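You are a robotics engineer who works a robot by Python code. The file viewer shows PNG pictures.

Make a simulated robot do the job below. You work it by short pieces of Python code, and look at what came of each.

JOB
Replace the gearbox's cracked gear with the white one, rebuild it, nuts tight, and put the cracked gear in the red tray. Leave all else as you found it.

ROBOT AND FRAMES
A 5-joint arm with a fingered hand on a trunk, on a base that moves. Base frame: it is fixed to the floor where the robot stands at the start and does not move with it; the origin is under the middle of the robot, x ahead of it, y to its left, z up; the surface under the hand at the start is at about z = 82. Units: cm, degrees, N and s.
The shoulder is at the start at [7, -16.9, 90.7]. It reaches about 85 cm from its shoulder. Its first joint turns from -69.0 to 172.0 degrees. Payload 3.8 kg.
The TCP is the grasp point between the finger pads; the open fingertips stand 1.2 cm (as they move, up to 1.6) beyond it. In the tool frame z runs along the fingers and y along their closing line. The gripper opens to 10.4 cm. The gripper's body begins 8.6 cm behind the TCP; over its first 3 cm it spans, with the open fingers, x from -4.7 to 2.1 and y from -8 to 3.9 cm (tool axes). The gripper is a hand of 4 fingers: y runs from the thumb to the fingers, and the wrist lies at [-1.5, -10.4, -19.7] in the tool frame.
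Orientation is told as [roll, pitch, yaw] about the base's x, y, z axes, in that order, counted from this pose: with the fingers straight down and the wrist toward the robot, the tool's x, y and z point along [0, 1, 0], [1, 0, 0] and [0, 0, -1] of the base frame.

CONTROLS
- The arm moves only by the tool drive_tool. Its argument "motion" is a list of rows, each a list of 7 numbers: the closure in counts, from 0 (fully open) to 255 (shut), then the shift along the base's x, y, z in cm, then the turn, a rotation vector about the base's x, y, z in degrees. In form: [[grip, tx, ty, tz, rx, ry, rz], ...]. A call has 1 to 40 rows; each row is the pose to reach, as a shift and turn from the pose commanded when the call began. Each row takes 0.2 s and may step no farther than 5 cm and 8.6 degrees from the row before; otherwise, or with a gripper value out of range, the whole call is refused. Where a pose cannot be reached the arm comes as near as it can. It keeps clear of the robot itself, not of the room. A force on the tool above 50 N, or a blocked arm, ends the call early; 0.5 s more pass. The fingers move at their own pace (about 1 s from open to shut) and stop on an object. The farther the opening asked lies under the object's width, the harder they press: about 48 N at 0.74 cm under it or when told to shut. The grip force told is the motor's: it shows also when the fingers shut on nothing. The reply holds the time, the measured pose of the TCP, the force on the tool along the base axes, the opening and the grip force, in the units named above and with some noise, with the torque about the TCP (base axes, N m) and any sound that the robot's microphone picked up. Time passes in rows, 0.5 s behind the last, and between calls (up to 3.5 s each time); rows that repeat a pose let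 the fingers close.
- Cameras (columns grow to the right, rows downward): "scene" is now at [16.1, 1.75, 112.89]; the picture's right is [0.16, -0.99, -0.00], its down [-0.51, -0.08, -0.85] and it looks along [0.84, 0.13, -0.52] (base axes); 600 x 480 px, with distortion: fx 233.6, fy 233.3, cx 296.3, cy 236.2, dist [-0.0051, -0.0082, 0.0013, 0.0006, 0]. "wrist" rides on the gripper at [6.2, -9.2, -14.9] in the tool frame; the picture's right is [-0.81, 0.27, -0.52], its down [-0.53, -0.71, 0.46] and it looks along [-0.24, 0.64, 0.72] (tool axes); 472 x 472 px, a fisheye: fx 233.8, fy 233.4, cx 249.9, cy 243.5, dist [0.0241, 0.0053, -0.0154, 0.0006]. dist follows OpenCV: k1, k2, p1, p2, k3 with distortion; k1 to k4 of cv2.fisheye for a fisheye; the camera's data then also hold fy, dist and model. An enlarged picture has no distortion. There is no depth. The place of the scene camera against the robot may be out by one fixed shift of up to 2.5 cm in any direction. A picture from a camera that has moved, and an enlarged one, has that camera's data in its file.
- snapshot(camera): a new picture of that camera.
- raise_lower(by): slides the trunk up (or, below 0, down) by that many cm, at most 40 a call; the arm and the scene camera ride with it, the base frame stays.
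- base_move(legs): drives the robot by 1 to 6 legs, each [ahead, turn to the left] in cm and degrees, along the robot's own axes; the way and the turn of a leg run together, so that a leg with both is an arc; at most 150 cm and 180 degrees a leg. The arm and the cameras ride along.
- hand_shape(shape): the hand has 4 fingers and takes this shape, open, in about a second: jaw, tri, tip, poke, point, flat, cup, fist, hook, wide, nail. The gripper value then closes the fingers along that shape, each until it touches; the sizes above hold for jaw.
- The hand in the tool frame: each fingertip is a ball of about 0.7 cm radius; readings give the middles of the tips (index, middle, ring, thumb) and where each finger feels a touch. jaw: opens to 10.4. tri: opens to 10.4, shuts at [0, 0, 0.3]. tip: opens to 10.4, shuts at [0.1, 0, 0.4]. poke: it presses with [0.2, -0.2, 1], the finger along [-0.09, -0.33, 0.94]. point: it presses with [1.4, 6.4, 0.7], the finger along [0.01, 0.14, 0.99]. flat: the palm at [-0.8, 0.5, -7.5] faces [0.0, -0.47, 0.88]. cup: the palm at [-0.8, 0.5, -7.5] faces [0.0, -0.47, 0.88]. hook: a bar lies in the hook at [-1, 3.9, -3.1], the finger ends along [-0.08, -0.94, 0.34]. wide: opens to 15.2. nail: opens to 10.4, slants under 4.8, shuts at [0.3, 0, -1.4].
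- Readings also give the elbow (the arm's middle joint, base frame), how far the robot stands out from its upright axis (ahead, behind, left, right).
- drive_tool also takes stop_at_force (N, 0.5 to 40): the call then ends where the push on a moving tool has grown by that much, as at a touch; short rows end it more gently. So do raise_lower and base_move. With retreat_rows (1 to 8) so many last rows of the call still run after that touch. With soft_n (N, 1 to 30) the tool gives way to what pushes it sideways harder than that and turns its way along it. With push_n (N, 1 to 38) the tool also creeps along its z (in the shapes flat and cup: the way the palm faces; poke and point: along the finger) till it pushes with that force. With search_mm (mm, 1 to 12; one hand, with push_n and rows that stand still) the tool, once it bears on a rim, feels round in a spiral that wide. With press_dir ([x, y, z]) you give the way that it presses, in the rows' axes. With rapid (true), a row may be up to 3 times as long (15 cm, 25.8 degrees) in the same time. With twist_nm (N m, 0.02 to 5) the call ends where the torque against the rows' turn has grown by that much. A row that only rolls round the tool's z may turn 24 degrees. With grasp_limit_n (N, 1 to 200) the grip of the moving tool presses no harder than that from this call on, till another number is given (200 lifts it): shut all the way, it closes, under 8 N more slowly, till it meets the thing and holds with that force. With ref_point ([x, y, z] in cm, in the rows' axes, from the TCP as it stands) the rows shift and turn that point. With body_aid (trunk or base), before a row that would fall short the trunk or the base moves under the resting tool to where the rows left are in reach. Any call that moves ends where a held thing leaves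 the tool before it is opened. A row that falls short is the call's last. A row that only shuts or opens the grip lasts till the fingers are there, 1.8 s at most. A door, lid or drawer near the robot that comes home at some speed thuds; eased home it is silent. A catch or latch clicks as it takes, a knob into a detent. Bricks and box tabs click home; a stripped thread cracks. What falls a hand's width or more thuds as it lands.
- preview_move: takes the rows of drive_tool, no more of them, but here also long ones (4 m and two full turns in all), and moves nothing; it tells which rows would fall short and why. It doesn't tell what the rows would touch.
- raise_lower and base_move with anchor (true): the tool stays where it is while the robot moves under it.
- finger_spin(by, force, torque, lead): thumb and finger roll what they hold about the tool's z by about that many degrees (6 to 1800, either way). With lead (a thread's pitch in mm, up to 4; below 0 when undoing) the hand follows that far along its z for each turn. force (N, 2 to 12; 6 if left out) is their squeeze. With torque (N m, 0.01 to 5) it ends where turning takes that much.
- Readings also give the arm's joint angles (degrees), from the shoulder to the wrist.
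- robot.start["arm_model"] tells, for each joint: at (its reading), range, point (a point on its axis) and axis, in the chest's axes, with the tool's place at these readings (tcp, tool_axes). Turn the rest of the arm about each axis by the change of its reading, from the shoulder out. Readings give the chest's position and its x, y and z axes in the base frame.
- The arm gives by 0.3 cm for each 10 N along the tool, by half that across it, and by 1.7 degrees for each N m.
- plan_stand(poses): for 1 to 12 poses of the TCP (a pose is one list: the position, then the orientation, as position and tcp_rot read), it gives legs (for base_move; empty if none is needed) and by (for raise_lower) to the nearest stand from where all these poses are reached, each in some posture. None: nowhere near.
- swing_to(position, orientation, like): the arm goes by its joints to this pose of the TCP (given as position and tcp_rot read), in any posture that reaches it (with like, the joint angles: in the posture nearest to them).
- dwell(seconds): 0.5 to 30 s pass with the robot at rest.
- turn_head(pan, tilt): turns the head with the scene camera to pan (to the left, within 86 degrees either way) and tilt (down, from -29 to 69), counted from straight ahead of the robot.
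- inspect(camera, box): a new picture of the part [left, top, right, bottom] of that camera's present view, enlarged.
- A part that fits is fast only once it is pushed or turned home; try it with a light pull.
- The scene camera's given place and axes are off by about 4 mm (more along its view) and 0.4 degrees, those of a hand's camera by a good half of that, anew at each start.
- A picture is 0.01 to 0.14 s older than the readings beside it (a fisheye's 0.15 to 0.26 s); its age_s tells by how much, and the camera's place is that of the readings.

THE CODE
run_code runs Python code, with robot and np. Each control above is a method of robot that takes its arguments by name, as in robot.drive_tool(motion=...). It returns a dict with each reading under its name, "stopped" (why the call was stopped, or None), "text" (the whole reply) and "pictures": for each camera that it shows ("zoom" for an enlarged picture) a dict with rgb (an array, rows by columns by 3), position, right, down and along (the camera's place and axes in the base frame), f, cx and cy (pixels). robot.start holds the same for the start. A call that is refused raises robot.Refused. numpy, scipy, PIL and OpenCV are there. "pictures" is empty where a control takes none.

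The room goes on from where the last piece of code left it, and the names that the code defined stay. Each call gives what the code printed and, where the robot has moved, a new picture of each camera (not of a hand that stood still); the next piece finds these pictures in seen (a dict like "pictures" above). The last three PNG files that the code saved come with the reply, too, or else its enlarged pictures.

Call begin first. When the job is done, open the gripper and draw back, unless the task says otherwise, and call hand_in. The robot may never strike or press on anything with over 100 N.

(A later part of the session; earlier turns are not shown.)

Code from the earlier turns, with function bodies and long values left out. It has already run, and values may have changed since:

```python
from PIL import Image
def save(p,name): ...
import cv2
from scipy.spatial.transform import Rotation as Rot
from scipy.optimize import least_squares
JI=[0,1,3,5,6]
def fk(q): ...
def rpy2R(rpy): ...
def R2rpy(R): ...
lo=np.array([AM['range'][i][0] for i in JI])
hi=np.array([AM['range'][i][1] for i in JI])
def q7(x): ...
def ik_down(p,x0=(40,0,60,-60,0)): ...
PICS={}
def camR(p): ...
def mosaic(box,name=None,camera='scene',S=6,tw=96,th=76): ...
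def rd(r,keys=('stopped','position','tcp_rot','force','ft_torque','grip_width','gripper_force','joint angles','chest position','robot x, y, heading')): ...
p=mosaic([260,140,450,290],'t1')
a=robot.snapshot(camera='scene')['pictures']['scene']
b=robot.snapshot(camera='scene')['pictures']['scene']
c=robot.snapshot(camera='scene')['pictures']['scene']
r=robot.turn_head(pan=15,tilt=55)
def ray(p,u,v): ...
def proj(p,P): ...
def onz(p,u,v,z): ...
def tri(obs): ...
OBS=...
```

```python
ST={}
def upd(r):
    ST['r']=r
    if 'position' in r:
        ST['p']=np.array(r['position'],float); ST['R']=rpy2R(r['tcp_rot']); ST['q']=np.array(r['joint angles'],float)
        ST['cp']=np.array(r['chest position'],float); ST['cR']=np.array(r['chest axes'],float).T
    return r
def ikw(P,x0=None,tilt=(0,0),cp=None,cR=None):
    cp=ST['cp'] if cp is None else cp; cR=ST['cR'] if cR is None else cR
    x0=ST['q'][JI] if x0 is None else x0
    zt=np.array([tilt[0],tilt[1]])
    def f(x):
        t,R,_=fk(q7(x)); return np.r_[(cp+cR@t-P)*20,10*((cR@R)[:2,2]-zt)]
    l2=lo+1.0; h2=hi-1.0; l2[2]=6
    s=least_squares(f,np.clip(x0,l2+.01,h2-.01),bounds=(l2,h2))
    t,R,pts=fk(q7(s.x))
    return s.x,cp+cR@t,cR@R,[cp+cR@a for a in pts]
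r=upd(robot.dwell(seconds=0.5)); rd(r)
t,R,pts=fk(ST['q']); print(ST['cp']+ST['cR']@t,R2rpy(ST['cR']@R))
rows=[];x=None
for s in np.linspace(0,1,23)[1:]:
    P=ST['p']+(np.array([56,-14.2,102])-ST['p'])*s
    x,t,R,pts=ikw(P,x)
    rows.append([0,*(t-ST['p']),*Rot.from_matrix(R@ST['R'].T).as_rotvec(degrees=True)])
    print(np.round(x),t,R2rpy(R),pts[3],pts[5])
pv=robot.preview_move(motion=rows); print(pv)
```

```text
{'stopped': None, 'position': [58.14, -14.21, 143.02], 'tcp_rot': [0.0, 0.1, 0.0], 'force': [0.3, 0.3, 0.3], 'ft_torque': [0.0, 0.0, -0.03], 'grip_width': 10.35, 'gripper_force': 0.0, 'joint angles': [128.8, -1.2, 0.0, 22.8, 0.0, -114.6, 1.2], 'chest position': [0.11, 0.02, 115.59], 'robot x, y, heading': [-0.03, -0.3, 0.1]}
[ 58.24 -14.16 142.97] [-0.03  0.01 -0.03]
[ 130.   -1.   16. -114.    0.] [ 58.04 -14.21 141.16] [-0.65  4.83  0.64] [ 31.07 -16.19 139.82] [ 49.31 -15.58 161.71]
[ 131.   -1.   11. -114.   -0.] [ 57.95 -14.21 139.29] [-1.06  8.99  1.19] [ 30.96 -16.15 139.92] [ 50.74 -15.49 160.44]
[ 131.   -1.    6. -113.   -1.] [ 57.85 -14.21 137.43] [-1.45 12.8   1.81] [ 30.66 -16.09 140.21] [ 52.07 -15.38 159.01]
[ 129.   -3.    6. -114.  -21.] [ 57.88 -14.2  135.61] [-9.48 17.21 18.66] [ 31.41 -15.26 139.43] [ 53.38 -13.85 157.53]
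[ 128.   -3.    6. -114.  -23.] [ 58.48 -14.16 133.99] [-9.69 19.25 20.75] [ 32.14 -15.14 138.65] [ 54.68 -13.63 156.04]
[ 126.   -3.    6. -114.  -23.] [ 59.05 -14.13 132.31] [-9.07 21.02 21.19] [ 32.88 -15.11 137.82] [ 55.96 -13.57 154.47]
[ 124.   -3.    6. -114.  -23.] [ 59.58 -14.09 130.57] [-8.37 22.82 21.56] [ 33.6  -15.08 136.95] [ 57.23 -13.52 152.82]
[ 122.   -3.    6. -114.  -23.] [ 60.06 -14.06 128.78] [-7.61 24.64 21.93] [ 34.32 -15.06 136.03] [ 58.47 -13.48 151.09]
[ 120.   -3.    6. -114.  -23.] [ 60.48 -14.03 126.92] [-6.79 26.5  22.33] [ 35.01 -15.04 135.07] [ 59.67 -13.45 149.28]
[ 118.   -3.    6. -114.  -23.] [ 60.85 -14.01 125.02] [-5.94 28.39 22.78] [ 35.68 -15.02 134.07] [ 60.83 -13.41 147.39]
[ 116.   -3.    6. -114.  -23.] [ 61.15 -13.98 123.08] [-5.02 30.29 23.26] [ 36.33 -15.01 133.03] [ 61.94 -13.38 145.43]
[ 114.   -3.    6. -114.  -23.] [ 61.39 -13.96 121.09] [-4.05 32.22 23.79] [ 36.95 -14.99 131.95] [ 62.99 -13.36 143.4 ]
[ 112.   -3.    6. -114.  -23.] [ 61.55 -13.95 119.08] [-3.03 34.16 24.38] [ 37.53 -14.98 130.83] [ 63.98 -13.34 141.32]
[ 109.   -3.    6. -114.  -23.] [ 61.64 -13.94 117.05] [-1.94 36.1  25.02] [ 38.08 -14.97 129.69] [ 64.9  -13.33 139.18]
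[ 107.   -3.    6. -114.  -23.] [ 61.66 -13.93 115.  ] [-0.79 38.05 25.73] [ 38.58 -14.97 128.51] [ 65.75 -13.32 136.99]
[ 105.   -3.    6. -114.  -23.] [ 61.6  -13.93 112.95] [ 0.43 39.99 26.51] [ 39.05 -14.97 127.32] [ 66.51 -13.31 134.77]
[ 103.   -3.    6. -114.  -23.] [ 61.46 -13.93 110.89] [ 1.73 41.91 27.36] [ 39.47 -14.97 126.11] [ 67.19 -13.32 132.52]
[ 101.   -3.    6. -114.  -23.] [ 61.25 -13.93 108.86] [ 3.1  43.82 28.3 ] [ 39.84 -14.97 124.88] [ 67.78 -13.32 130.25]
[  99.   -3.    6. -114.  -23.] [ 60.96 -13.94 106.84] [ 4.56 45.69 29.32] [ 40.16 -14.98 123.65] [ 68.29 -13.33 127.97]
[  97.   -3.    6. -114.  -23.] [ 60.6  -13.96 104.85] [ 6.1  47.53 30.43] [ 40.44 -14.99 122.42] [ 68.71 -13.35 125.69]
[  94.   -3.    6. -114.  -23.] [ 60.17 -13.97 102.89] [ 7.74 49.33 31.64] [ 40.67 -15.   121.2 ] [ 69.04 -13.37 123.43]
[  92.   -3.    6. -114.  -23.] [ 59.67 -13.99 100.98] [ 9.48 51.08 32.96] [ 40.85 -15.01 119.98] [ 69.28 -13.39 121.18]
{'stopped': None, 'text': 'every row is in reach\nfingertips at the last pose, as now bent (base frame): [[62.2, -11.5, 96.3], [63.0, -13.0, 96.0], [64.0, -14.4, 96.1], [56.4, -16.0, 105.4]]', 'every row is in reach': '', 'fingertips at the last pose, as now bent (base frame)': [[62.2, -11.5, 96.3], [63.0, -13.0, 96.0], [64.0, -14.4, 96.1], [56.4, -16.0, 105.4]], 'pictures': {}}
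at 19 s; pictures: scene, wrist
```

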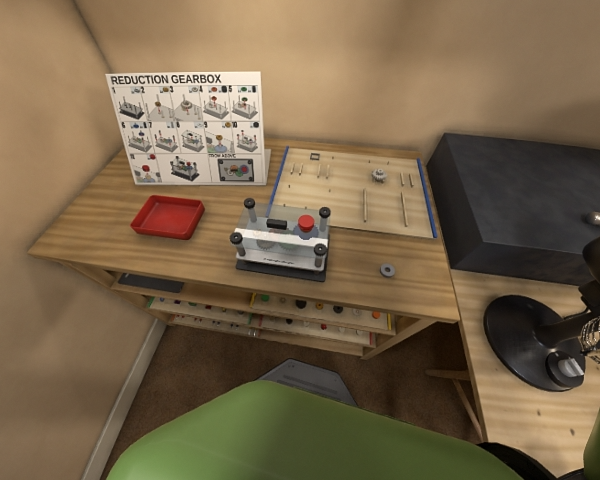

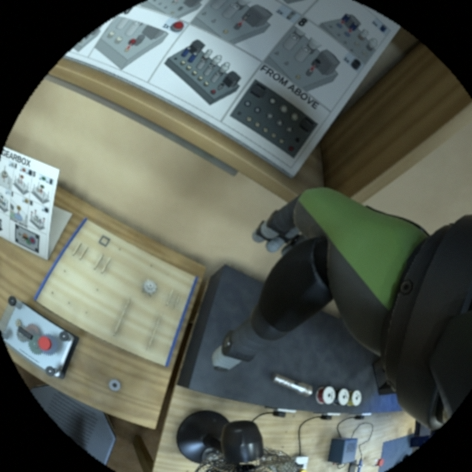

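```python
print('shelf',tri([('up1',355,213),('wrist1',298,193)]))
def jpath(xs,n):
    # xs: list of 5-joint waypoints
    out=[]; x0=ST['q'][JI]
    for x1,k in zip(xs,n):
        for s in np.linspace(0,1,k+1)[1:]:
            x=x0+(np.array(x1)-x0)*s; t,R,pts=fk(q7(x)); out.append((x,ST['cp']+ST['cR']@t,ST['cR']@R,[ST['cp']+ST['cR']@a for a in pts]))
        x0=np.array(x1,float)
    return out
path=jpath([(112,-1,45,-113,0),(80,-1,85,-113,0),(50,-1,103,-113,0)],[6,10,8])
for x,t,R,pts in path: print(np.round(x),t,R2rpy(R),pts[3],pts[5])
```

```text
shelf (array([ 72.16, -14.89, 144.11]), np.float64(1.0551117079662446))
[ 126.   -1.   26. -114.    1.] [ 59.38 -14.19 142.2 ] [-0.06 -1.16  0.16] [ 32.83 -16.24 137.95] [ 48.54 -15.69 161.72]
[ 123.   -1.   30. -114.    1.] [ 60.46 -14.22 141.39] [-0.11 -2.33  0.33] [ 33.89 -16.26 136.66] [ 49.23 -15.74 160.68]
[ 120.   -1.   34. -114.    1.] [ 61.47 -14.25 140.52] [-0.16 -3.49  0.5 ] [ 34.88 -16.28 135.33] [ 49.85 -15.79 159.58]
[ 118.   -1.   38. -114.    0.] [ 62.4  -14.29 139.62] [-0.22 -4.66  0.66] [ 35.82 -16.3  133.95] [ 50.4  -15.84 158.44]
[ 115.   -1.   41. -113.    0.] [ 63.25 -14.32 138.66] [-0.29 -5.82  0.82] [ 36.68 -16.32 132.53] [ 50.87 -15.89 157.24]
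[ 112.   -1.   45. -113.    0.] [ 64.02 -14.37 137.68] [-0.37 -6.99  0.97] [ 37.47 -16.34 131.06] [ 51.27 -15.95 156.  ]
[ 109.   -1.   49. -113.    0.] [ 64.74 -14.36 136.33] [-0.32 -7.79  0.99] [ 38.29 -16.34 129.34] [ 51.74 -15.97 154.47]
[ 106.   -1.   53. -113.    0.] [ 65.36 -14.36 134.94] [-0.27 -8.59  1.  ] [ 39.01 -16.34 127.58] [ 52.11 -15.99 152.89]
[ 102.   -1.   57. -113.    0.] [ 65.88 -14.36 133.51] [-0.21 -9.39  1.01] [ 39.62 -16.34 125.78] [ 52.37 -16.02 151.27]
[  99.   -1.   61. -113.    0.] [ 66.28 -14.37 132.04] [ -0.16 -10.19   1.01] [ 40.14 -16.34 123.95] [ 52.53 -16.05 149.62]
[  96.   -1.   65. -113.    0.] [ 66.58 -14.37 130.55] [ -0.1  -10.99   1.01] [ 40.56 -16.34 122.1 ] [ 52.59 -16.08 147.93]
[  93.   -1.   69. -113.    0.] [ 66.77 -14.38 129.04] [ -0.04 -11.79   1.01] [ 40.87 -16.34 120.22] [ 52.54 -16.11 146.22]
[  90.   -1.   73. -113.    0.] [ 66.85 -14.39 127.51] [  0.01 -12.59   1.  ] [ 41.07 -16.34 118.33] [ 52.38 -16.14 144.49]
[  86.   -1.   77. -113.    0.] [ 66.82 -14.4  125.97] [  0.07 -13.39   0.98] [ 41.17 -16.34 116.43] [ 52.11 -16.17 142.74]
[  83.   -1.   81. -113.    0.] [ 66.68 -14.42 124.43] [  0.13 -14.19   0.96] [ 41.17 -16.34 114.52] [ 51.74 -16.2  140.99]
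[  80.   -1.   85. -113.    0.] [ 66.42 -14.43 122.89] [  0.19 -15.     0.94] [ 41.05 -16.34 112.62] [ 51.25 -16.24 139.24]
[  76.   -1.   87. -113.    0.] [ 66.42 -14.44 120.01] [  0.25 -13.5    0.91] [ 40.79 -16.34 110.41] [ 51.68 -16.26 136.75]
[  72.   -1.   90. -113.    0.] [ 66.25 -14.45 117.14] [  0.31 -12.     0.89] [ 40.37 -16.34 108.22] [ 51.95 -16.28 134.26]
[  69.   -1.   92. -113.    0.] [ 65.92 -14.47 114.3 ] [  0.37 -10.5    0.86] [ 39.82 -16.34 106.06] [ 52.08 -16.3  131.79]
[  65.   -1.   94. -113.    0.] [ 65.43 -14.48 111.5 ] [ 0.43 -9.    0.84] [ 39.13 -16.34 103.94] [ 52.05 -16.32 129.34]
[  61.   -1.   96. -113.    0.] [ 64.79 -14.49 108.74] [ 0.49 -7.5   0.81] [ 38.3  -16.34 101.87] [ 51.88 -16.33 126.92]
[  58.   -1.   98. -113.    0.] [ 64.   -14.5  106.04] [ 0.55 -6.    0.78] [ 37.33 -16.34  99.86] [ 51.57 -16.35 124.55]
[  54.   -1.  101. -113.    0.] [ 63.06 -14.52 103.39] [ 0.6  -4.5   0.76] [ 36.24 -16.34  97.92] [ 51.12 -16.37 122.23]
[  50.   -1.  103. -113.    0.] [ 61.97 -14.53 100.82] [ 0.65 -3.    0.73] [ 35.02 -16.34  96.05] [ 50.53 -16.39 119.96]
at 19 s; pictures: none, as the robot has not moved
```

```python
def runpath(path,grip=0,**kw):
    t0,R0_,_=fk(ST['q']); t0=ST['cp']+ST['cR']@t0; R0_=ST['cR']@R0_
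    rows=[[grip,*(t-t0),*Rot.from_matrix(R@R0_.T).as_rotvec(degrees=True)] for x,t,R,pts in path]
    return upd(robot.drive_tool(motion=rows,**kw))
r=upd(robot.raise_lower(by=-17)); rd(r)
r=runpath(jpath([(112,-1,45,-113,0),(80,-1,85,-113,0)],[6,10])); rd(r)
if r['stopped'] is None:
    r=upd(robot.raise_lower(by=17)); rd(r)
    r=runpath(jpath([(52,-1,102,-113,0)],[10])); rd(r)
print(r['text'])
```

```text
{'stopped': None, 'position': [58.17, -14.24, 125.92], 'tcp_rot': [0.0, 0.1, 0.0], 'force': [0.9, -0.4, 0.1], 'ft_torque': [0.01, 0.01, 0.02], 'grip_width': 10.35, 'gripper_force': 0.1, 'joint angles': [128.3, -1.2, 0.0, 23.9, 0.0, -115.2, 1.2], 'chest position': [0.03, -0.05, 98.69], 'robot x, y, heading': [-0.03, -0.3, 0.1]}
{'stopped': None, 'position': [66.45, -14.41, 105.96], 'tcp_rot': [0.4, -14.9, 0.9], 'force': [-0.3, 0.2, -0.7], 'ft_torque': [0.0, 0.01, -0.01], 'grip_width': 10.39, 'gripper_force': 0.1, 'joint angles': [80.0, -1.0, 0.0, 84.9, 0.0, -113.0, 0.1], 'chest position': [0.02, -0.06, 98.69], 'robot x, y, heading': [-0.03, -0.3, 0.1]}
{'stopped': None, 'position': [66.4, -14.54, 122.92], 'tcp_rot': [0.3, -14.8, 0.9], 'force': [0.0, 0.3, 0.5], 'ft_torque': [-0.03, 0.02, -0.01], 'grip_width': 10.39, 'gripper_force': 0.0, 'joint angles': [80.1, -1.0, 0.0, 84.7, 0.0, -112.9, 0.0], 'chest position': [0.06, -0.01, 115.61], 'robot x, y, heading': [-0.03, -0.3, 0.1]}
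{'stopped': None, 'position': [62.54, -14.62, 102.39], 'tcp_rot': [0.5, -4.2, 0.9], 'force': [-0.8, -0.3, -0.1], 'ft_torque': [0.01, 0.0, -0.01], 'grip_width': 10.39, 'gripper_force': 0.1, 'joint angles': [52.0, -1.0, 0.0, 102.1, 0.0, -112.9, -0.1], 'chest position': [0.05, -0.01, 115.61], 'robot x, y, heading': [-0.03, -0.3, 0.1]}
time_s: 30.4
position: [62.54, -14.62, 102.39]
tcp_rot: [0.5, -4.2, 0.9]
force: [-0.8, -0.3, -0.1]
ft_torque: [0.01, 0.0, -0.01]
grip_width: 10.39
gripper_force: 0.1
shape: jaw
fingertips: [[0.62, 5.67, 0.32], [-1.07, 5.91, 0.37], [-2.77, 5.81, -0.03], [0.0, -5.87, 0.19]]
joint angles: [52.0, -1.0, 0.0, 102.1, 0.0, -112.9, -0.1]
elbow: [35.43, -16.44, 96.9]
joints allow a turn about the tool's z of: [0.0, 0.0]
trunk travel left (down, up): [-60.9, 33.1]
robot x, y, heading: [-0.03, -0.3, 0.1]
stands out: [69.8, 27.2, 30.9, 30.9]
chest position: [0.05, -0.01, 115.61]
chest axes: [[1.0, 0.0, -0.0002], [0.0, 1.0, 0.0001], [0.0002, -0.0001, 1.0]]
head pan, tilt: [15.1, 54.9]
at 30 s; pictures: scene, wrist
```

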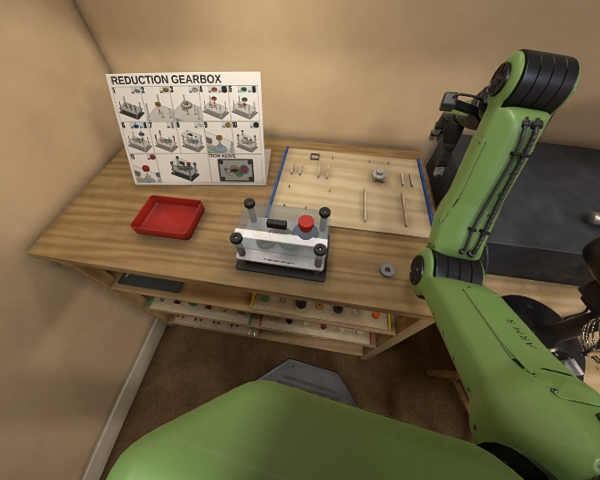

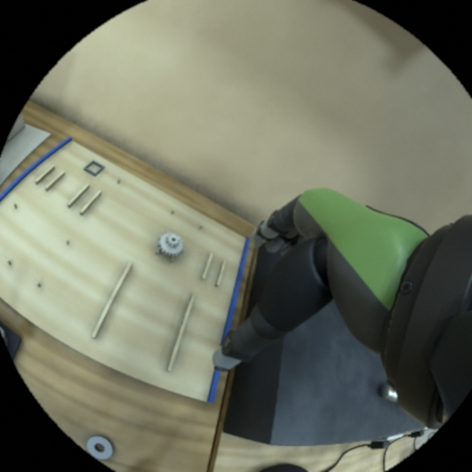

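```python
LOG=[]
_upd=upd
def upd(r):
    _upd(r); LOG.append({k:v for k,v in r.items() if k not in('pictures',)}); return r
G={'g':0}
def fkw():
    t,R,pts=fk(ST['q']); return ST['cp']+ST['cR']@t, ST['cR']@R
def rows_to(Ps,step=2.0,grip=None,tilt=(0,0),hold=0,show=False):
    grip=G['g'] if grip is None else grip
    t0,Rm=fkw(); off=t0-ST['p']; rows=[]; x=ST['q'][JI]; prev=ST['p']; tl0=Rm[:2,2]
    Ps=np.atleast_2d(np.array(Ps,float)); Rprev=Rm
    for j,P in enumerate(Ps):
        xe,te,Re,_=ikw(P+off,x,tilt)
        ang=np.degrees(Rot.from_matrix(Re@Rprev.T).magnitude())
        n=max(1,int(np.ceil(np.linalg.norm(P-prev)/step-1e-6)),int(np.ceil(ang/5)))
        for s in np.linspace(0,1,n+1)[1:]:
            Q=prev+(P-prev)*s
            tl=np.array(tilt)*s+tl0*(1-s) if j==0 else tilt
            x,t,R,pts=ikw(Q+off,x,tl)
            if np.linalg.norm(t-Q-off)>0.15: raise Exception(f'unreachable {Q} {x}')
            rows.append([grip,*(t-t0),*Rot.from_matrix(R@Rm.T).as_rotvec(degrees=True)])
            if show: print(np.round(x),t-off,R2rpy(R),'elbow',pts[3])
        prev=P; Rprev=R
    rows+= [rows[-1]]*hold
    return [[float(a) for a in r] for r in rows]
def goto(Ps,step=2.0,grip=None,tilt=(0,0),hold=0,quiet=False,**kw):
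    if grip is not None: G['g']=grip
    rows=rows_to(Ps,step,None,tilt,hold)
    r=upd(robot.drive_tool(motion=rows,**kw))
    if not quiet: brief(r)
    return r
def brief(r):
    ex={k:v for k,v in r.items() if k not in ('stopped','text','pictures','time_s','position','tcp_rot','force','ft_torque','grip_width','gripper_force','shape','fingertips','joint angles','elbow','trunk travel left (down, up)','robot x, y, heading','stands out','chest position','chest axes','head pan, tilt',"joints allow a turn about the tool's z of")}
    print('p',r.get('position'),'rot',r.get('tcp_rot'),'F',r.get('force'),'T',r.get('ft_torque'),'w',r.get('grip_width'),'gf',r.get('gripper_force'),'STOP:'+str(r['stopped']) if r['stopped'] else '',ex if ex else '')
def grip(g,n=1,quiet=False,**kw):
    G['g']=g
    r=upd(robot.drive_tool(motion=[[g,0,0,0,0,0,0]]*n,**kw))
    if not quiet: brief(r)
    return r
upd(robot.raise_lower(by=4))
r=goto([62,-12,101])
for sh in ('tri','tip','nail'):
    r=upd(robot.hand_shape(shape=sh)); print(sh)
    for g in (0,100,140,170,195,215,235):
        r=grip(g,quiet=True); print(g,r['grip_width'],r['fingertips'])
    grip(0,quiet=True)
r=upd(robot.hand_shape(shape='tri')); r=grip(195)
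save(robot.inspect(camera='wrist',box=[170,200,330,360])['pictures']['zoom'],'a.png')
u,v=proj(robot.snapshot(camera='scene')['pictures']['scene'],ST['p'])[0]
save(robot.inspect(camera='scene',box=[int(u-50),int(v-55),int(u+50),int(v+25)])['pictures']['zoom'],'b.png')
```

```text
p [61.98, -11.77, 100.94] rot [0.2, 0.0, 6.6] F [0.5, -0.2, 0.0] T [0.01, -0.02, 0.02] w 10.39 gf 0.0  
tri
0 10.2 [[0.95, 5.84, 0.24], [-0.93, 5.89, 0.36], [-2.44, -0.73, -5.51], [-0.04, -6.05, 0.23]]
100 5.94 [[0.87, 3.68, 0.44], [-0.75, 3.76, 0.39], [-2.44, -0.73, -5.51], [-0.05, -3.71, 0.32]]
140 4.43 [[0.81, 3.16, 0.43], [-0.95, 2.96, 0.43], [-2.48, -0.69, -5.6], [-0.02, -3.06, 0.26]]
170 3.34 [[0.82, 2.32, 0.39], [-0.87, 2.34, 0.34], [-2.52, -0.72, -5.53], [-0.02, -2.34, 0.33]]
195 2.11 [[0.88, 1.91, 0.41], [-0.93, 1.91, 0.45], [-2.51, -0.66, -5.59], [-0.07, -1.94, 0.25]]
215 1.56 [[0.82, 1.44, 0.4], [-0.88, 1.42, 0.38], [-2.51, -0.66, -5.59], [0.03, -1.3, 0.18]]
235 0.72 [[0.74, 0.87, 0.31], [-0.93, 0.81, 0.34], [-2.51, -0.66, -5.59], [0.16, -0.39, 0.1]]
tip
0 9.8 [[0.01, 5.85, 0.21], [-0.98, -0.27, -4.72], [-2.51, -0.66, -5.59], [-0.01, -5.93, 0.13]]
100 6.38 [[-0.03, 3.9, 0.42], [-0.98, -0.27, -4.72], [-2.51, -0.66, -5.59], [-0.04, -4.06, 0.31]]
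140 4.69 [[0.03, 3.03, 0.37], [-0.98, -0.27, -4.72], [-2.51, -0.66, -5.59], [-0.04, -3.17, 0.34]]
170 3.23 [[-0.01, 2.24, 0.42], [-0.93, -0.44, -4.67], [-2.51, -0.66, -5.59], [0.03, -2.41, 0.34]]
195 1.92 [[0.02, 1.86, 0.35], [-0.93, -0.44, -4.67], [-2.57, -0.73, -5.52], [0.02, -1.91, 0.26]]
215 1.59 [[0.05, 1.51, 0.31], [-0.93, -0.44, -4.67], [-2.57, -0.73, -5.52], [0.01, -1.58, 0.33]]
235 0.76 [[0.08, 0.99, 0.39], [-0.93, -0.44, -4.67], [-2.47, -0.76, -5.61], [0.05, -1.04, 0.3]]
nail
0 9.29 [[0.01, 5.8, 0.2], [-0.93, -0.44, -4.67], [-2.47, -0.76, -5.61], [0.0, -6.0, 0.24]]
100 6.33 [[-0.02, 3.92, -0.26], [-0.93, -0.44, -4.67], [-2.47, -0.76, -5.61], [0.0, -3.95, -0.31]]
140 4.66 [[0.09, 2.89, -1.42], [-0.93, -0.44, -4.67], [-2.48, -0.8, -5.45], [0.03, -3.14, -1.42]]
170 3.32 [[0.27, 2.34, -1.35], [-0.82, -0.42, -4.8], [-2.48, -0.8, -5.45], [0.23, -2.32, -1.51]]
195 2.43 [[0.12, 1.88, -1.39], [-0.93, -0.37, -4.69], [-2.48, -0.8, -5.45], [0.16, -1.92, -1.54]]
215 1.63 [[0.21, 1.52, -1.43], [-0.93, -0.37, -4.69], [-2.48, -0.8, -5.45], [0.19, -1.53, -1.57]]
235 0.73 [[0.26, 1.1, -1.47], [-0.93, -0.31, -4.8], [-2.53, -0.68, -5.64], [0.39, -1.22, -1.53]]
p [61.97, -11.78, 100.99] rot [0.3, 0.0, 6.5] F [0.5, -0.3, -0.1] T [0.04, 0.0, 0.0] w 2.25 gf 0.0  {'mean force': [-0.25, 0.12, 0.03]}
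at 75 s; pictures: scene, wrist, a.png, b.png
```

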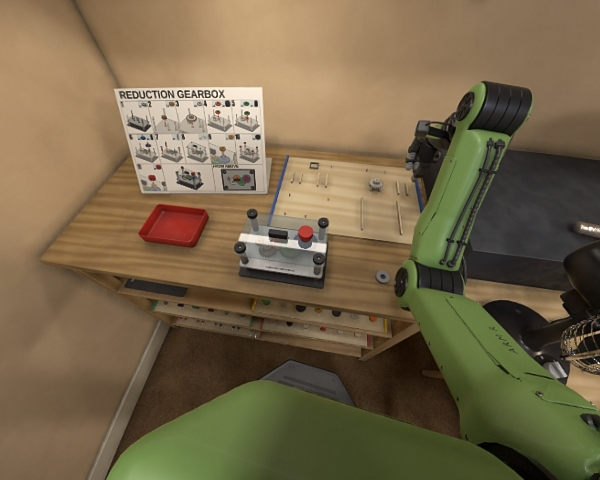

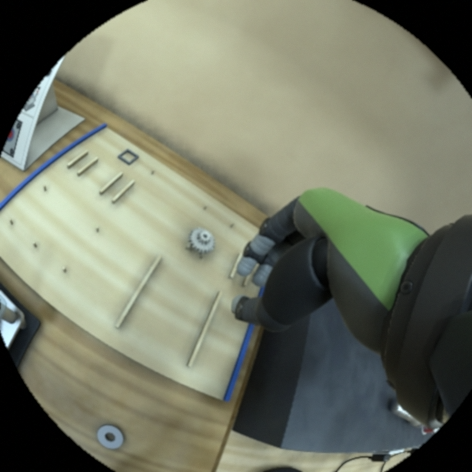

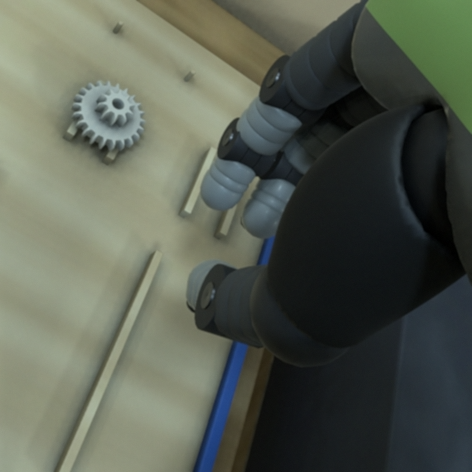

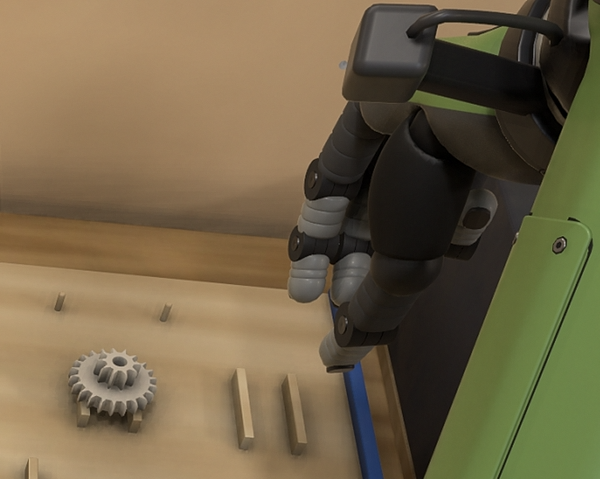

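```python
from scipy import ndimage as ndi
CAL={'scene':dict(shift=np.zeros(3),dt=np.zeros(3),dr=np.zeros(3)),'wrist':dict(dt=np.zeros(3),dr=np.zeros(3))}
def snap(cam):
    p=dict(robot.snapshot(camera=cam)['pictures'][cam]); p['cam']=cam; p['Rm']=camR(p); p['cR']=ST['cR'].copy(); p['tcp']=ST['p'].copy(); p['tR']=ST['R'].copy(); return p
def look(cam,P,s=None,full=None):
    full=snap(cam) if full is None else full
    u,v=proj(cal(full),P)[0]
    W,H=(600,480) if cam=='scene' else (472,472)
    w,h=((100,80) if cam=='scene' else (80,80)) if s is None else ((int(s*1.25),s) if cam=='scene' else (s,s))
    if not(0<u<W and 0<v<H): return None
    x0=int(np.clip(u-w/2,0,W-w)); y0=int(np.clip(v-h/2,0,H-h))
    z=dict(robot.inspect(camera=cam,box=[x0,y0,x0+w,y0+h])['pictures']['zoom']); z['cam']=cam; z['Rm']=full['Rm']; z['cR']=full['cR']; z['tcp']=full['tcp']; z['tR']=full['tR']
    return z
def cal(p,C=None):
    if p.get('caled'): return p
    C=CAL if C is None else C
    cam=p.get('cam','wrist' if p.get('model')=='fisheye' else 'scene'); c=C[cam]
    Rm=p.get('Rm',camR(p)); q=dict(p)
    pos=np.array(p['position'],float)+Rm.T@c['dt']
    if cam=='scene': pos=pos+p.get('cR',np.eye(3))@c['shift']
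    D=Rot.from_rotvec(Rm.T@np.radians(c['dr'])).as_matrix()
    R=camR(p)@D.T
    q.update(position=pos,right=R[0],down=R[1],along=R[2],caled=True); return q
def sample(p,Pts):
    uv=proj(p,Pts.reshape(-1,3)).astype(np.float32).reshape(*Pts.shape[:2],2)
    return cv2.remap(p['rgb'],uv[...,0],uv[...,1],cv2.INTER_CUBIC)
def rect(p,c,half=3,n=480,grid=0,circles=(),marks=(),gain=1):
    # top view on plane z=c[2]; up=+x, left=+y
    p=cal(p); g=np.linspace(half,-half,n); X,Y=np.meshgrid(c[0]+g,c[1]+g,indexing='ij')
    im=sample(p,np.stack([X,Y,np.full_like(X,c[2])],-1))
    im=np.clip(255*(im/255.)**(1/gain),0,255).astype(np.uint8)
    k=(n-1)/(2*half); f=lambda x,y:(int(round(((c[1]+half-y)*k)*16)),int(round(((c[0]+half-x)*k)*16)))
    im=np.ascontiguousarray(im)
    if grid:
        for x in np.arange(np.ceil((c[0]-half)/grid)*grid,c[0]+half,grid):
            for y in np.arange(np.ceil((c[1]-half)/grid)*grid,c[1]+half,grid): cv2.circle(im,f(x,y),16,(255,255,0),-1,cv2.LINE_AA,4)
            cv2.putText(im,f'{x:g}',(0,f(x,0)[1]//16),0,.35,(255,255,0),1)
        for y in np.arange(np.ceil((c[1]-half)/grid)*grid,c[1]+half,grid): cv2.putText(im,f'{y:g}',(f(0,y)[0]//16,10),0,.35,(255,255,0),1)
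    for (x,y,r) in circles:
        for a in np.arange(0,360,10): cv2.circle(im,f(x+r*np.cos(np.radians(a)),y+r*np.sin(np.radians(a))),10,(0,255,255),-1,cv2.LINE_AA,4)
        cv2.circle(im,f(x,y),20,(0,255,255),-1,cv2.LINE_AA,4)
    for (x,y) in marks: cv2.circle(im,f(x,y),24,(255,0,255),-1,cv2.LINE_AA,4)
    return im
def fitc(p,c,rs,search=0.6,fixr=False,sig=1.5):
    # fit concentric circles (radii rs) on plane z=c[2] by edge strength
    p=cal(p); half=max(rs)*1.15+search+0.1; res=0.0125; n=int(2*half/res)+1
    g=np.linspace(-half,half,n); X,Y=np.meshgrid(c[0]+g,c[1]+g,indexing='ij'); res=g[1]-g[0]
    im=sample(p,np.stack([X,Y,np.full_like(X,c[2])],-1)).astype(np.float32); im=np.log(im+12)
    gx=ndi.gaussian_filter(im,(sig,sig,0),order=(1,0,0)); gy=ndi.gaussian_filter(im,(sig,sig,0),order=(0,1,0))
    A=np.linspace(0,2*np.pi,90,endpoint=False); ca,sa=np.cos(A),np.sin(A)
    Jxx=(gx*gx).sum(-1); Jxy=(gx*gy).sum(-1); Jyy=(gy*gy).sum(-1)
    def sc(dx,dy,rr,order=1):
        s=0
        for r in rr:
            I=(np.add.outer(dx,r*ca)+half)/res; J=(np.add.outer(dy,r*sa)+half)/res
            m=lambda M: ndi.map_coordinates(M,[I,J],order=order,mode='nearest')
            e=np.maximum(m(Jxx)*ca*ca+2*m(Jxy)*ca*sa+m(Jyy)*sa*sa,0)
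            s=s+(e**0.25).mean(-1)
        return s
    d=np.arange(-search,search+1e-6,0.025); DX,DY=np.meshgrid(d,d,indexing='ij'); best=None
    for k in ([1] if fixr else [0.94,0.97,1,1.03,1.06]):
        S=sc(DX.ravel(),DY.ravel(),[k*r for r in rs],0); i=S.argmax()
        if best is None or S[i]>best[0]: best=(S[i],DX.ravel()[i],DY.ravel()[i],k)
    from scipy.optimize import minimize
    x0=np.array([best[1],best[2]]+([] if fixr else [best[3]*r for r in rs]))
    o=minimize(lambda x:-sc(x[:1],x[1:2],rs if fixr else x[2:])[0],x0,method='Nelder-Mead',options=dict(initial_simplex=np.vstack([x0,x0+0.015*np.eye(len(x0))]),xatol=1e-3,fatol=1e-5))
    return np.array([c[0]+o.x[0],c[1]+o.x[1],c[2]]),(np.array(rs) if fixr else o.x[2:]),-o.fun
def tile(ims,name,cols=3):
    h=max(i.shape[0] for i in ims); w=max(i.shape[1] for i in ims); rows=(len(ims)+cols-1)//cols
    out=np.zeros((rows*h,min(cols,len(ims))*w,3),np.uint8)
    for k,i in enumerate(ims): out[(k//cols)*h:(k//cols)*h+i.shape[0],(k%cols)*w:(k%cols)*w+i.shape[1]]=i
    Image.fromarray(out).save(name)
for n in ('g0','g1','t0','t1'): PICS[n]['cam']='scene'
zw=look('wrist',[76.38,-7.81,86.18]); print({k:v for k,v in zw.items() if k!='rgb'})
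zs=look('wrist',[43.98,-12.27,83.06])
tile([rect(PICS['t0'],[43.98,-12.27,83.06],grid=1),rect(PICS['g0'],[44.13,8.36,94.98],grid=1),rect(PICS['t1'],[76.38,-7.81,86.18],grid=1),
      rect(zs,[43.98,-12.27,83.06],grid=1),rect(PICS['g1'],[38.63,4.11,94.15],grid=1,gain=1.6),rect(zw,[76.38,-7.81,86.18],grid=1)],'a.png')
```

```text
{'position': array([ 52.05,  -6.88, 116.04]), 'right': array([ 0.36, -0.78,  0.51]), 'down': array([-0.65, -0.61, -0.46]), 'along': array([ 0.67, -0.17, -0.73]), 'f': 1315.2, 'cx': 448.1, 'cy': 298.8, 'age_s': 0.189, 'cam': 'wrist', 'Rm': array([[ 0.36, -0.78,  0.51],
       [-0.65, -0.61, -0.46],
       [ 0.67, -0.17, -0.73]]), 'cR': array([[ 1.,  0.,  0.],
       [ 0.,  1., -0.],
       [-0.,  0.,  1.]]), 'tcp': array([ 61.97, -11.78, 100.99]), 'tR': array([[-0.11,  0.99, -0.  ],
       [ 0.99,  0.11,  0.01],
       [ 0.01, -0.  , -1.  ]])}
at 75 s; pictures: a.png
```

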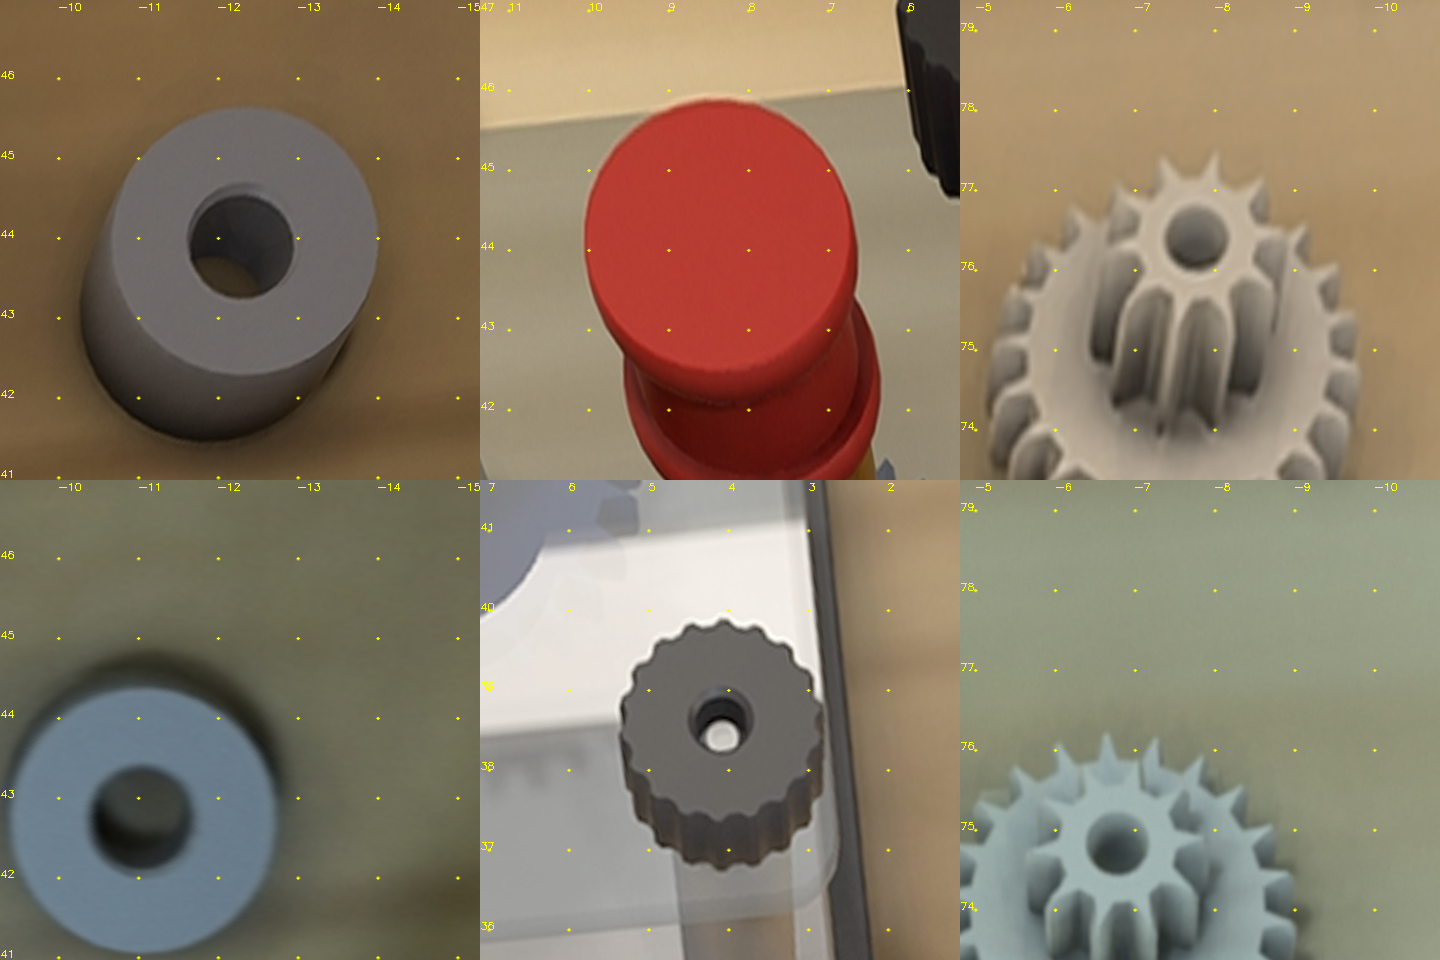

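```python
CAL['scene']['shift']=np.array([-1.3,1.1,0.])
sh=CAL['scene']['shift']
LM={'washer':(np.array([43.98,-12.27,83.06])+sh,[1.67,0.66]),'red':(np.array([44.13,8.36,94.98])+sh,[1.66]),'white':(np.array([76.38,-7.81,86.18])+sh,[0.39]),
'nFR':(np.array([38.63,4.11,94.15])+sh,[0.4,1.2]),'nBR':(np.array([48.54,5.08,94.2])+sh,[0.4,1.2]),'nFL':(np.array([36.82,21.47,94.16])+sh,[0.4,1.2]),'nBL':(np.array([46.91,22.56,94.1])+sh,[0.4,1.2])}
VIEWS=[]
def collect(cam,names):
    full=snap(cam)
    for n in names:
        u,v=proj(cal(full),LM[n][0])[0]
        if cam=='wrist' and np.hypot(u-250,v-243)>235: continue
        z=look(cam,LM[n][0],full=full)
        if z is not None: VIEWS.append((n,z))
for n in ('red','nFR','nBR','nFL','nBL'):
    for g in ('g0','g1'): VIEWS.append((n,PICS[g]))
for n in ('washer','white'):
    for g in ('t0','t1'): VIEWS.append((n,PICS[g]))
collect('wrist',['washer','white','red','nFR','nBR'])
collect('scene',['white','red','nFR','nBR','nFL','nBL'])
for P,tl in (([62,-19,101],(0,0)),([68,-17,98],(0,0)),([68,-10,98],(0.3,0)),([64,-8,102],(0,0.25)),([64,-3,103],(0,0)),([62,0,104],(0.1,-0.1)),([56,-5,104],(0.25,0))):
    try: rows=rows_to(P,tilt=tl)
    except Exception as e: print(e); continue
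    r=goto(P,tilt=tl); upd(robot.dwell(seconds=0.5))
    collect('wrist',['washer','white','red','nFR','nBR'])
print(len(VIEWS))
```

```text
p [61.9, -19.03, 101.06] rot [-0.2, -0.2, -6.5] F [0.0, -0.1, 0.4] T [-0.04, 0.03, -0.01] w 2.3 gf 0.0  
p [68.13, -17.1, 98.13] rot [0.1, 0.0, -2.8] F [1.0, -0.1, 0.4] T [0.02, 0.0, 0.02] w 2.3 gf 0.0  
p [68.04, -10.0, 98.02] rot [-3.3, -16.9, 10.9] F [1.1, 0.0, 1.1] T [-0.01, 0.02, -0.03] w 2.3 gf 0.1  
p [63.98, -8.14, 102.15] rot [14.4, 2.1, -8.5] F [0.1, -0.3, -0.1] T [0.01, 0.01, -0.01] w 2.3 gf 0.0  
p [63.91, -2.9, 102.83] rot [0.0, 0.0, 21.7] F [-0.2, -0.1, -0.1] T [-0.01, 0.01, -0.01] w 2.3 gf 0.0  
p [62.1, -0.05, 104.14] rot [-8.4, -0.9, 39.5] F [0.1, 0.4, 0.5] T [-0.03, 0.0, -0.01] w 2.3 gf 0.1  
p [55.86, -5.0, 103.98] rot [-6.3, -12.7, 27.0] F [1.3, 0.4, -0.1] T [0.0, 0.0, 0.0] w 2.3 gf 0.1  
31
at 88 s; pictures: scene, wrist, 141_zoom.png, 145_zoom.png, 146_zoom.png
```

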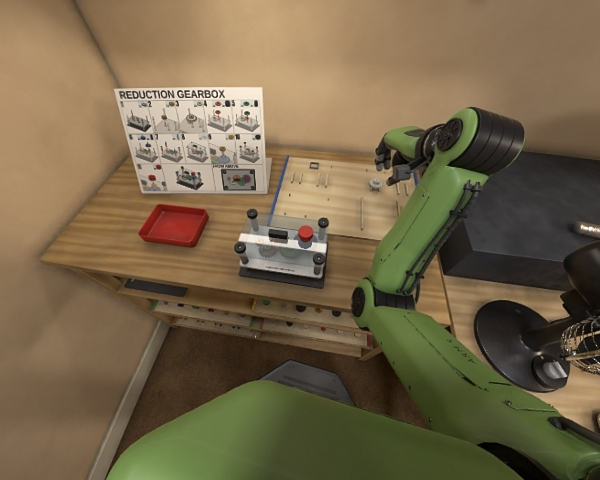

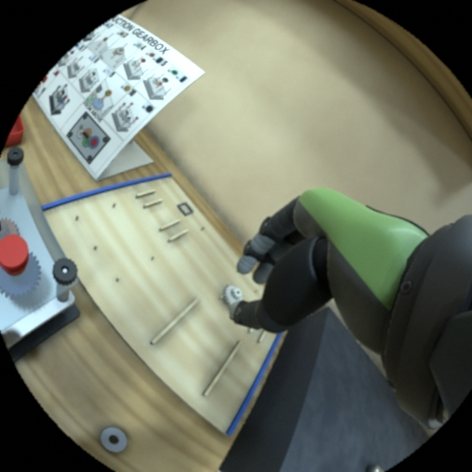

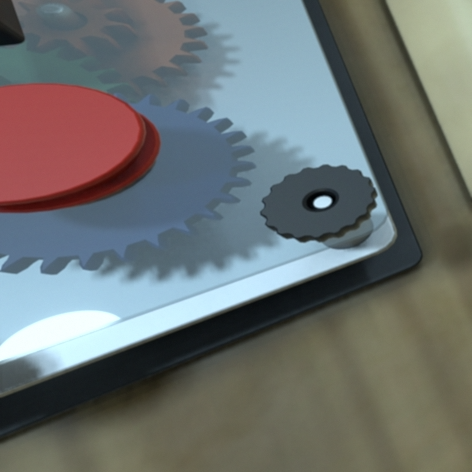

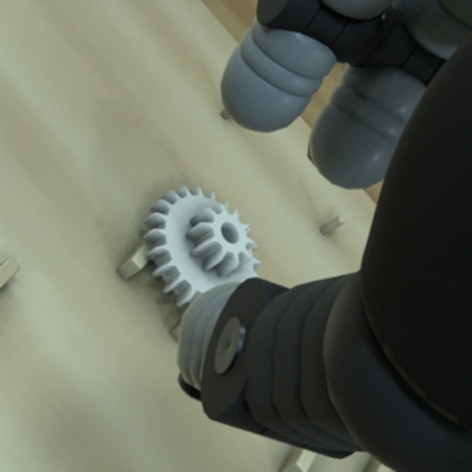

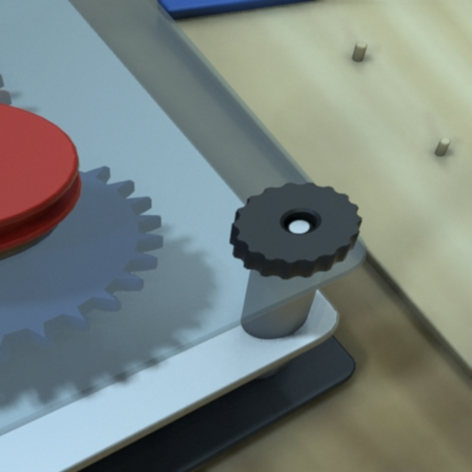

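```python
for P,tl in (([66,-4,97],(0,0)),([69,-10,94],(0,0)),([69,-16,94],(0,0.0)),([68,-12,97],(0.25,-0.15))):
    try: rows=rows_to(P,tilt=tl)
    except Exception as e: print(e); continue
    r=goto(P,tilt=tl); upd(robot.dwell(seconds=0.5))
    collect('wrist',['white'])
goto([64,-14,100])
DET=[]
def detect(search=0.6,start=0):
    del DET[start:]; ims=[]
    for n,z in VIEWS[start:]:
        c,rs,s=fitc(z,LM[n][0],LM[n][1],search=search)
        uv=proj(cal(z),c)[0]; DET.append([n,z,uv,s,True])
        im=rect(z,LM[n][0],half=2.4,n=200,circles=[(c[0],c[1],r) for r in rs],gain=1.5)
        cv2.putText(im,f'{len(DET)-1} {z["cam"][0]} {n}',(2,14),0,.5,(255,255,0),1); ims.append(im)
    tile(ims,'a.png',8)
detect()
```

```text
p [65.98, -3.99, 96.97] rot [0.0, 0.4, 19.2] F [0.3, -0.4, -0.3] T [0.02, -0.01, -0.03] w 2.3 gf 0.2  
p [69.13, -9.95, 94.02] rot [0.0, -0.1, 8.7] F [0.3, -0.7, 0.2] T [0.01, -0.02, -0.01] w 2.3 gf 0.0  
p [68.95, -16.09, 94.02] rot [0.1, -0.1, -0.9] F [0.5, 0.1, -0.7] T [-0.02, 0.0, 0.02] w 2.3 gf 0.1  
p [67.98, -12.0, 97.01] rot [-13.0, -10.6, 20.1] F [-0.5, 0.3, 0.1] T [-0.01, -0.01, -0.03] w 2.3 gf 0.0  
p [64.03, -13.97, 99.92] rot [-0.2, 0.0, 2.9] F [0.2, 0.2, 0.3] T [0.02, 0.0, 0.01] w 2.3 gf 0.0
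at 98 s; pictures: scene, wrist, a.png
```

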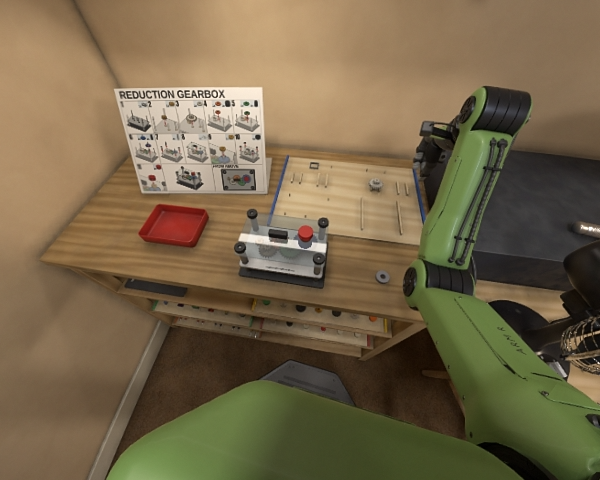

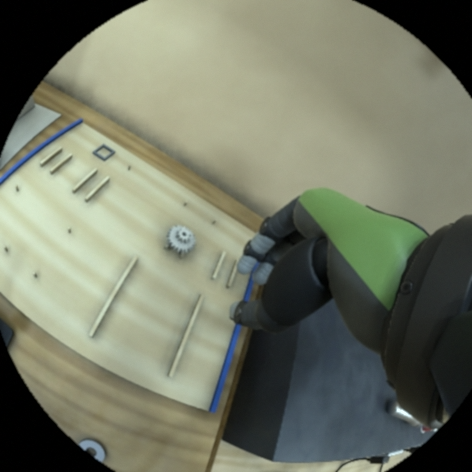

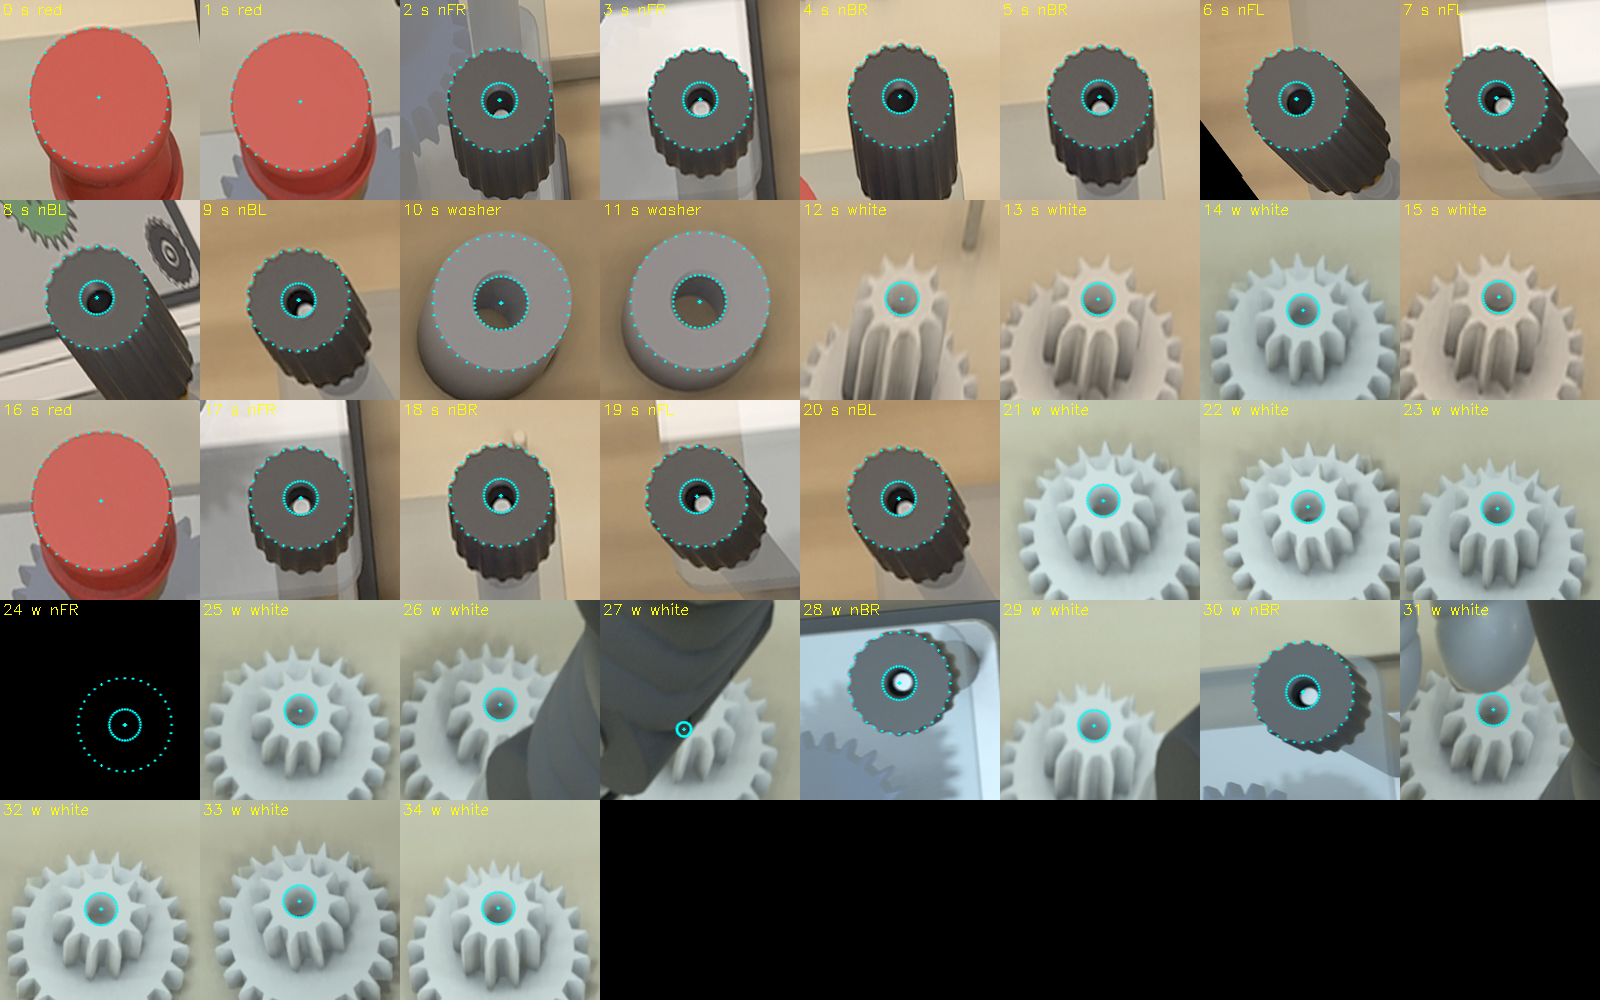

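```python
DET[24][4]=False; DET[27][4]=False
def BA(show=True):
    names=sorted({d[0] for d in DET if d[4]})
    def unpack(x):
        return {'scene':dict(shift=x[0:3],dt=x[3:6],dr=x[6:9]),'wrist':dict(dt=x[9:12],dr=x[12:15])},{n:x[15+3*i:18+3*i] for i,n in enumerate(names)}
    def res(x,raw=False):
        C,L=unpack(x); out=[]
        for n,z,uv,s,ok in DET:
            if not ok: continue
            o,d=ray(cal(z,C),*uv); w=L[n]-o; e=w-d*(w@d); out.append(e)
        if raw: return np.array(out)
        return np.r_[np.ravel(out)/0.04,x[0:3]/1.5,x[3:6]/0.4,x[6:9]/0.4,x[9:12]/0.25,x[12:15]/0.25]
    x0=np.r_[CAL['scene']['shift'],CAL['scene']['dt'],CAL['scene']['dr'],CAL['wrist']['dt'],CAL['wrist']['dr'],np.ravel([LM[n][0] for n in names])]
    s=least_squares(res,x0,loss='soft_l1',f_scale=2); C,L=unpack(s.x)
    sd=np.sqrt(np.diag(np.linalg.inv(s.jac.T@s.jac)))
    CAL.update(C)
    for n in names: LM[n]=(L[n],LM[n][1])
    if show:
        print(C); print('sd',sd[:15])
        for i,n in enumerate(names): print(n,L[n],sd[15+3*i:18+3*i])
        e=np.linalg.norm(res(s.x,True),axis=1); print('res',e,'rms',np.sqrt((e**2).mean()))
BA()
```

```text
{'scene': {'shift': array([-0.92,  1.05, -0.39]), 'dt': array([-0.09,  0.24, -0.18]), 'dr': array([-0.04, -0.2 ,  0.17])}, 'wrist': {'dt': array([-0.29,  0.02, -0.03]), 'dr': array([ 0.14,  0.11, -0.38])}}
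sd [0.22 0.39 0.23 0.38 0.25 0.23 0.21 0.13 0.16 0.13 0.12 0.1  0.13 0.15 0.14]
nBL [45.71 23.87 93.64] [0.16 0.15 0.18]
nBR [47.43  6.31 93.63] [0.07 0.09 0.13]
nFL [35.71 22.88 93.6 ] [0.16 0.15 0.19]
nFR [37.44  5.33 93.58] [0.16 0.1  0.21]
red [42.79  9.56 94.57] [0.15 0.1  0.18]
washer [ 42.65 -11.02  82.49] [0.2  0.14 0.27]
white [75.21 -6.55 85.55] [0.11 0.08 0.13]
res [0.   0.   0.   0.01 0.01 0.01 0.   0.01 0.   0.01 0.   0.   0.01 0.01 0.06 0.01 0.   0.01 0.01 0.01 0.01 0.09 0.13 0.06 0.04 0.14 0.04 0.12 0.04
 0.05 0.07 0.12 0.02] rms 0.053500761049442944
at 98 s; pictures: none, as the robot has not moved
```

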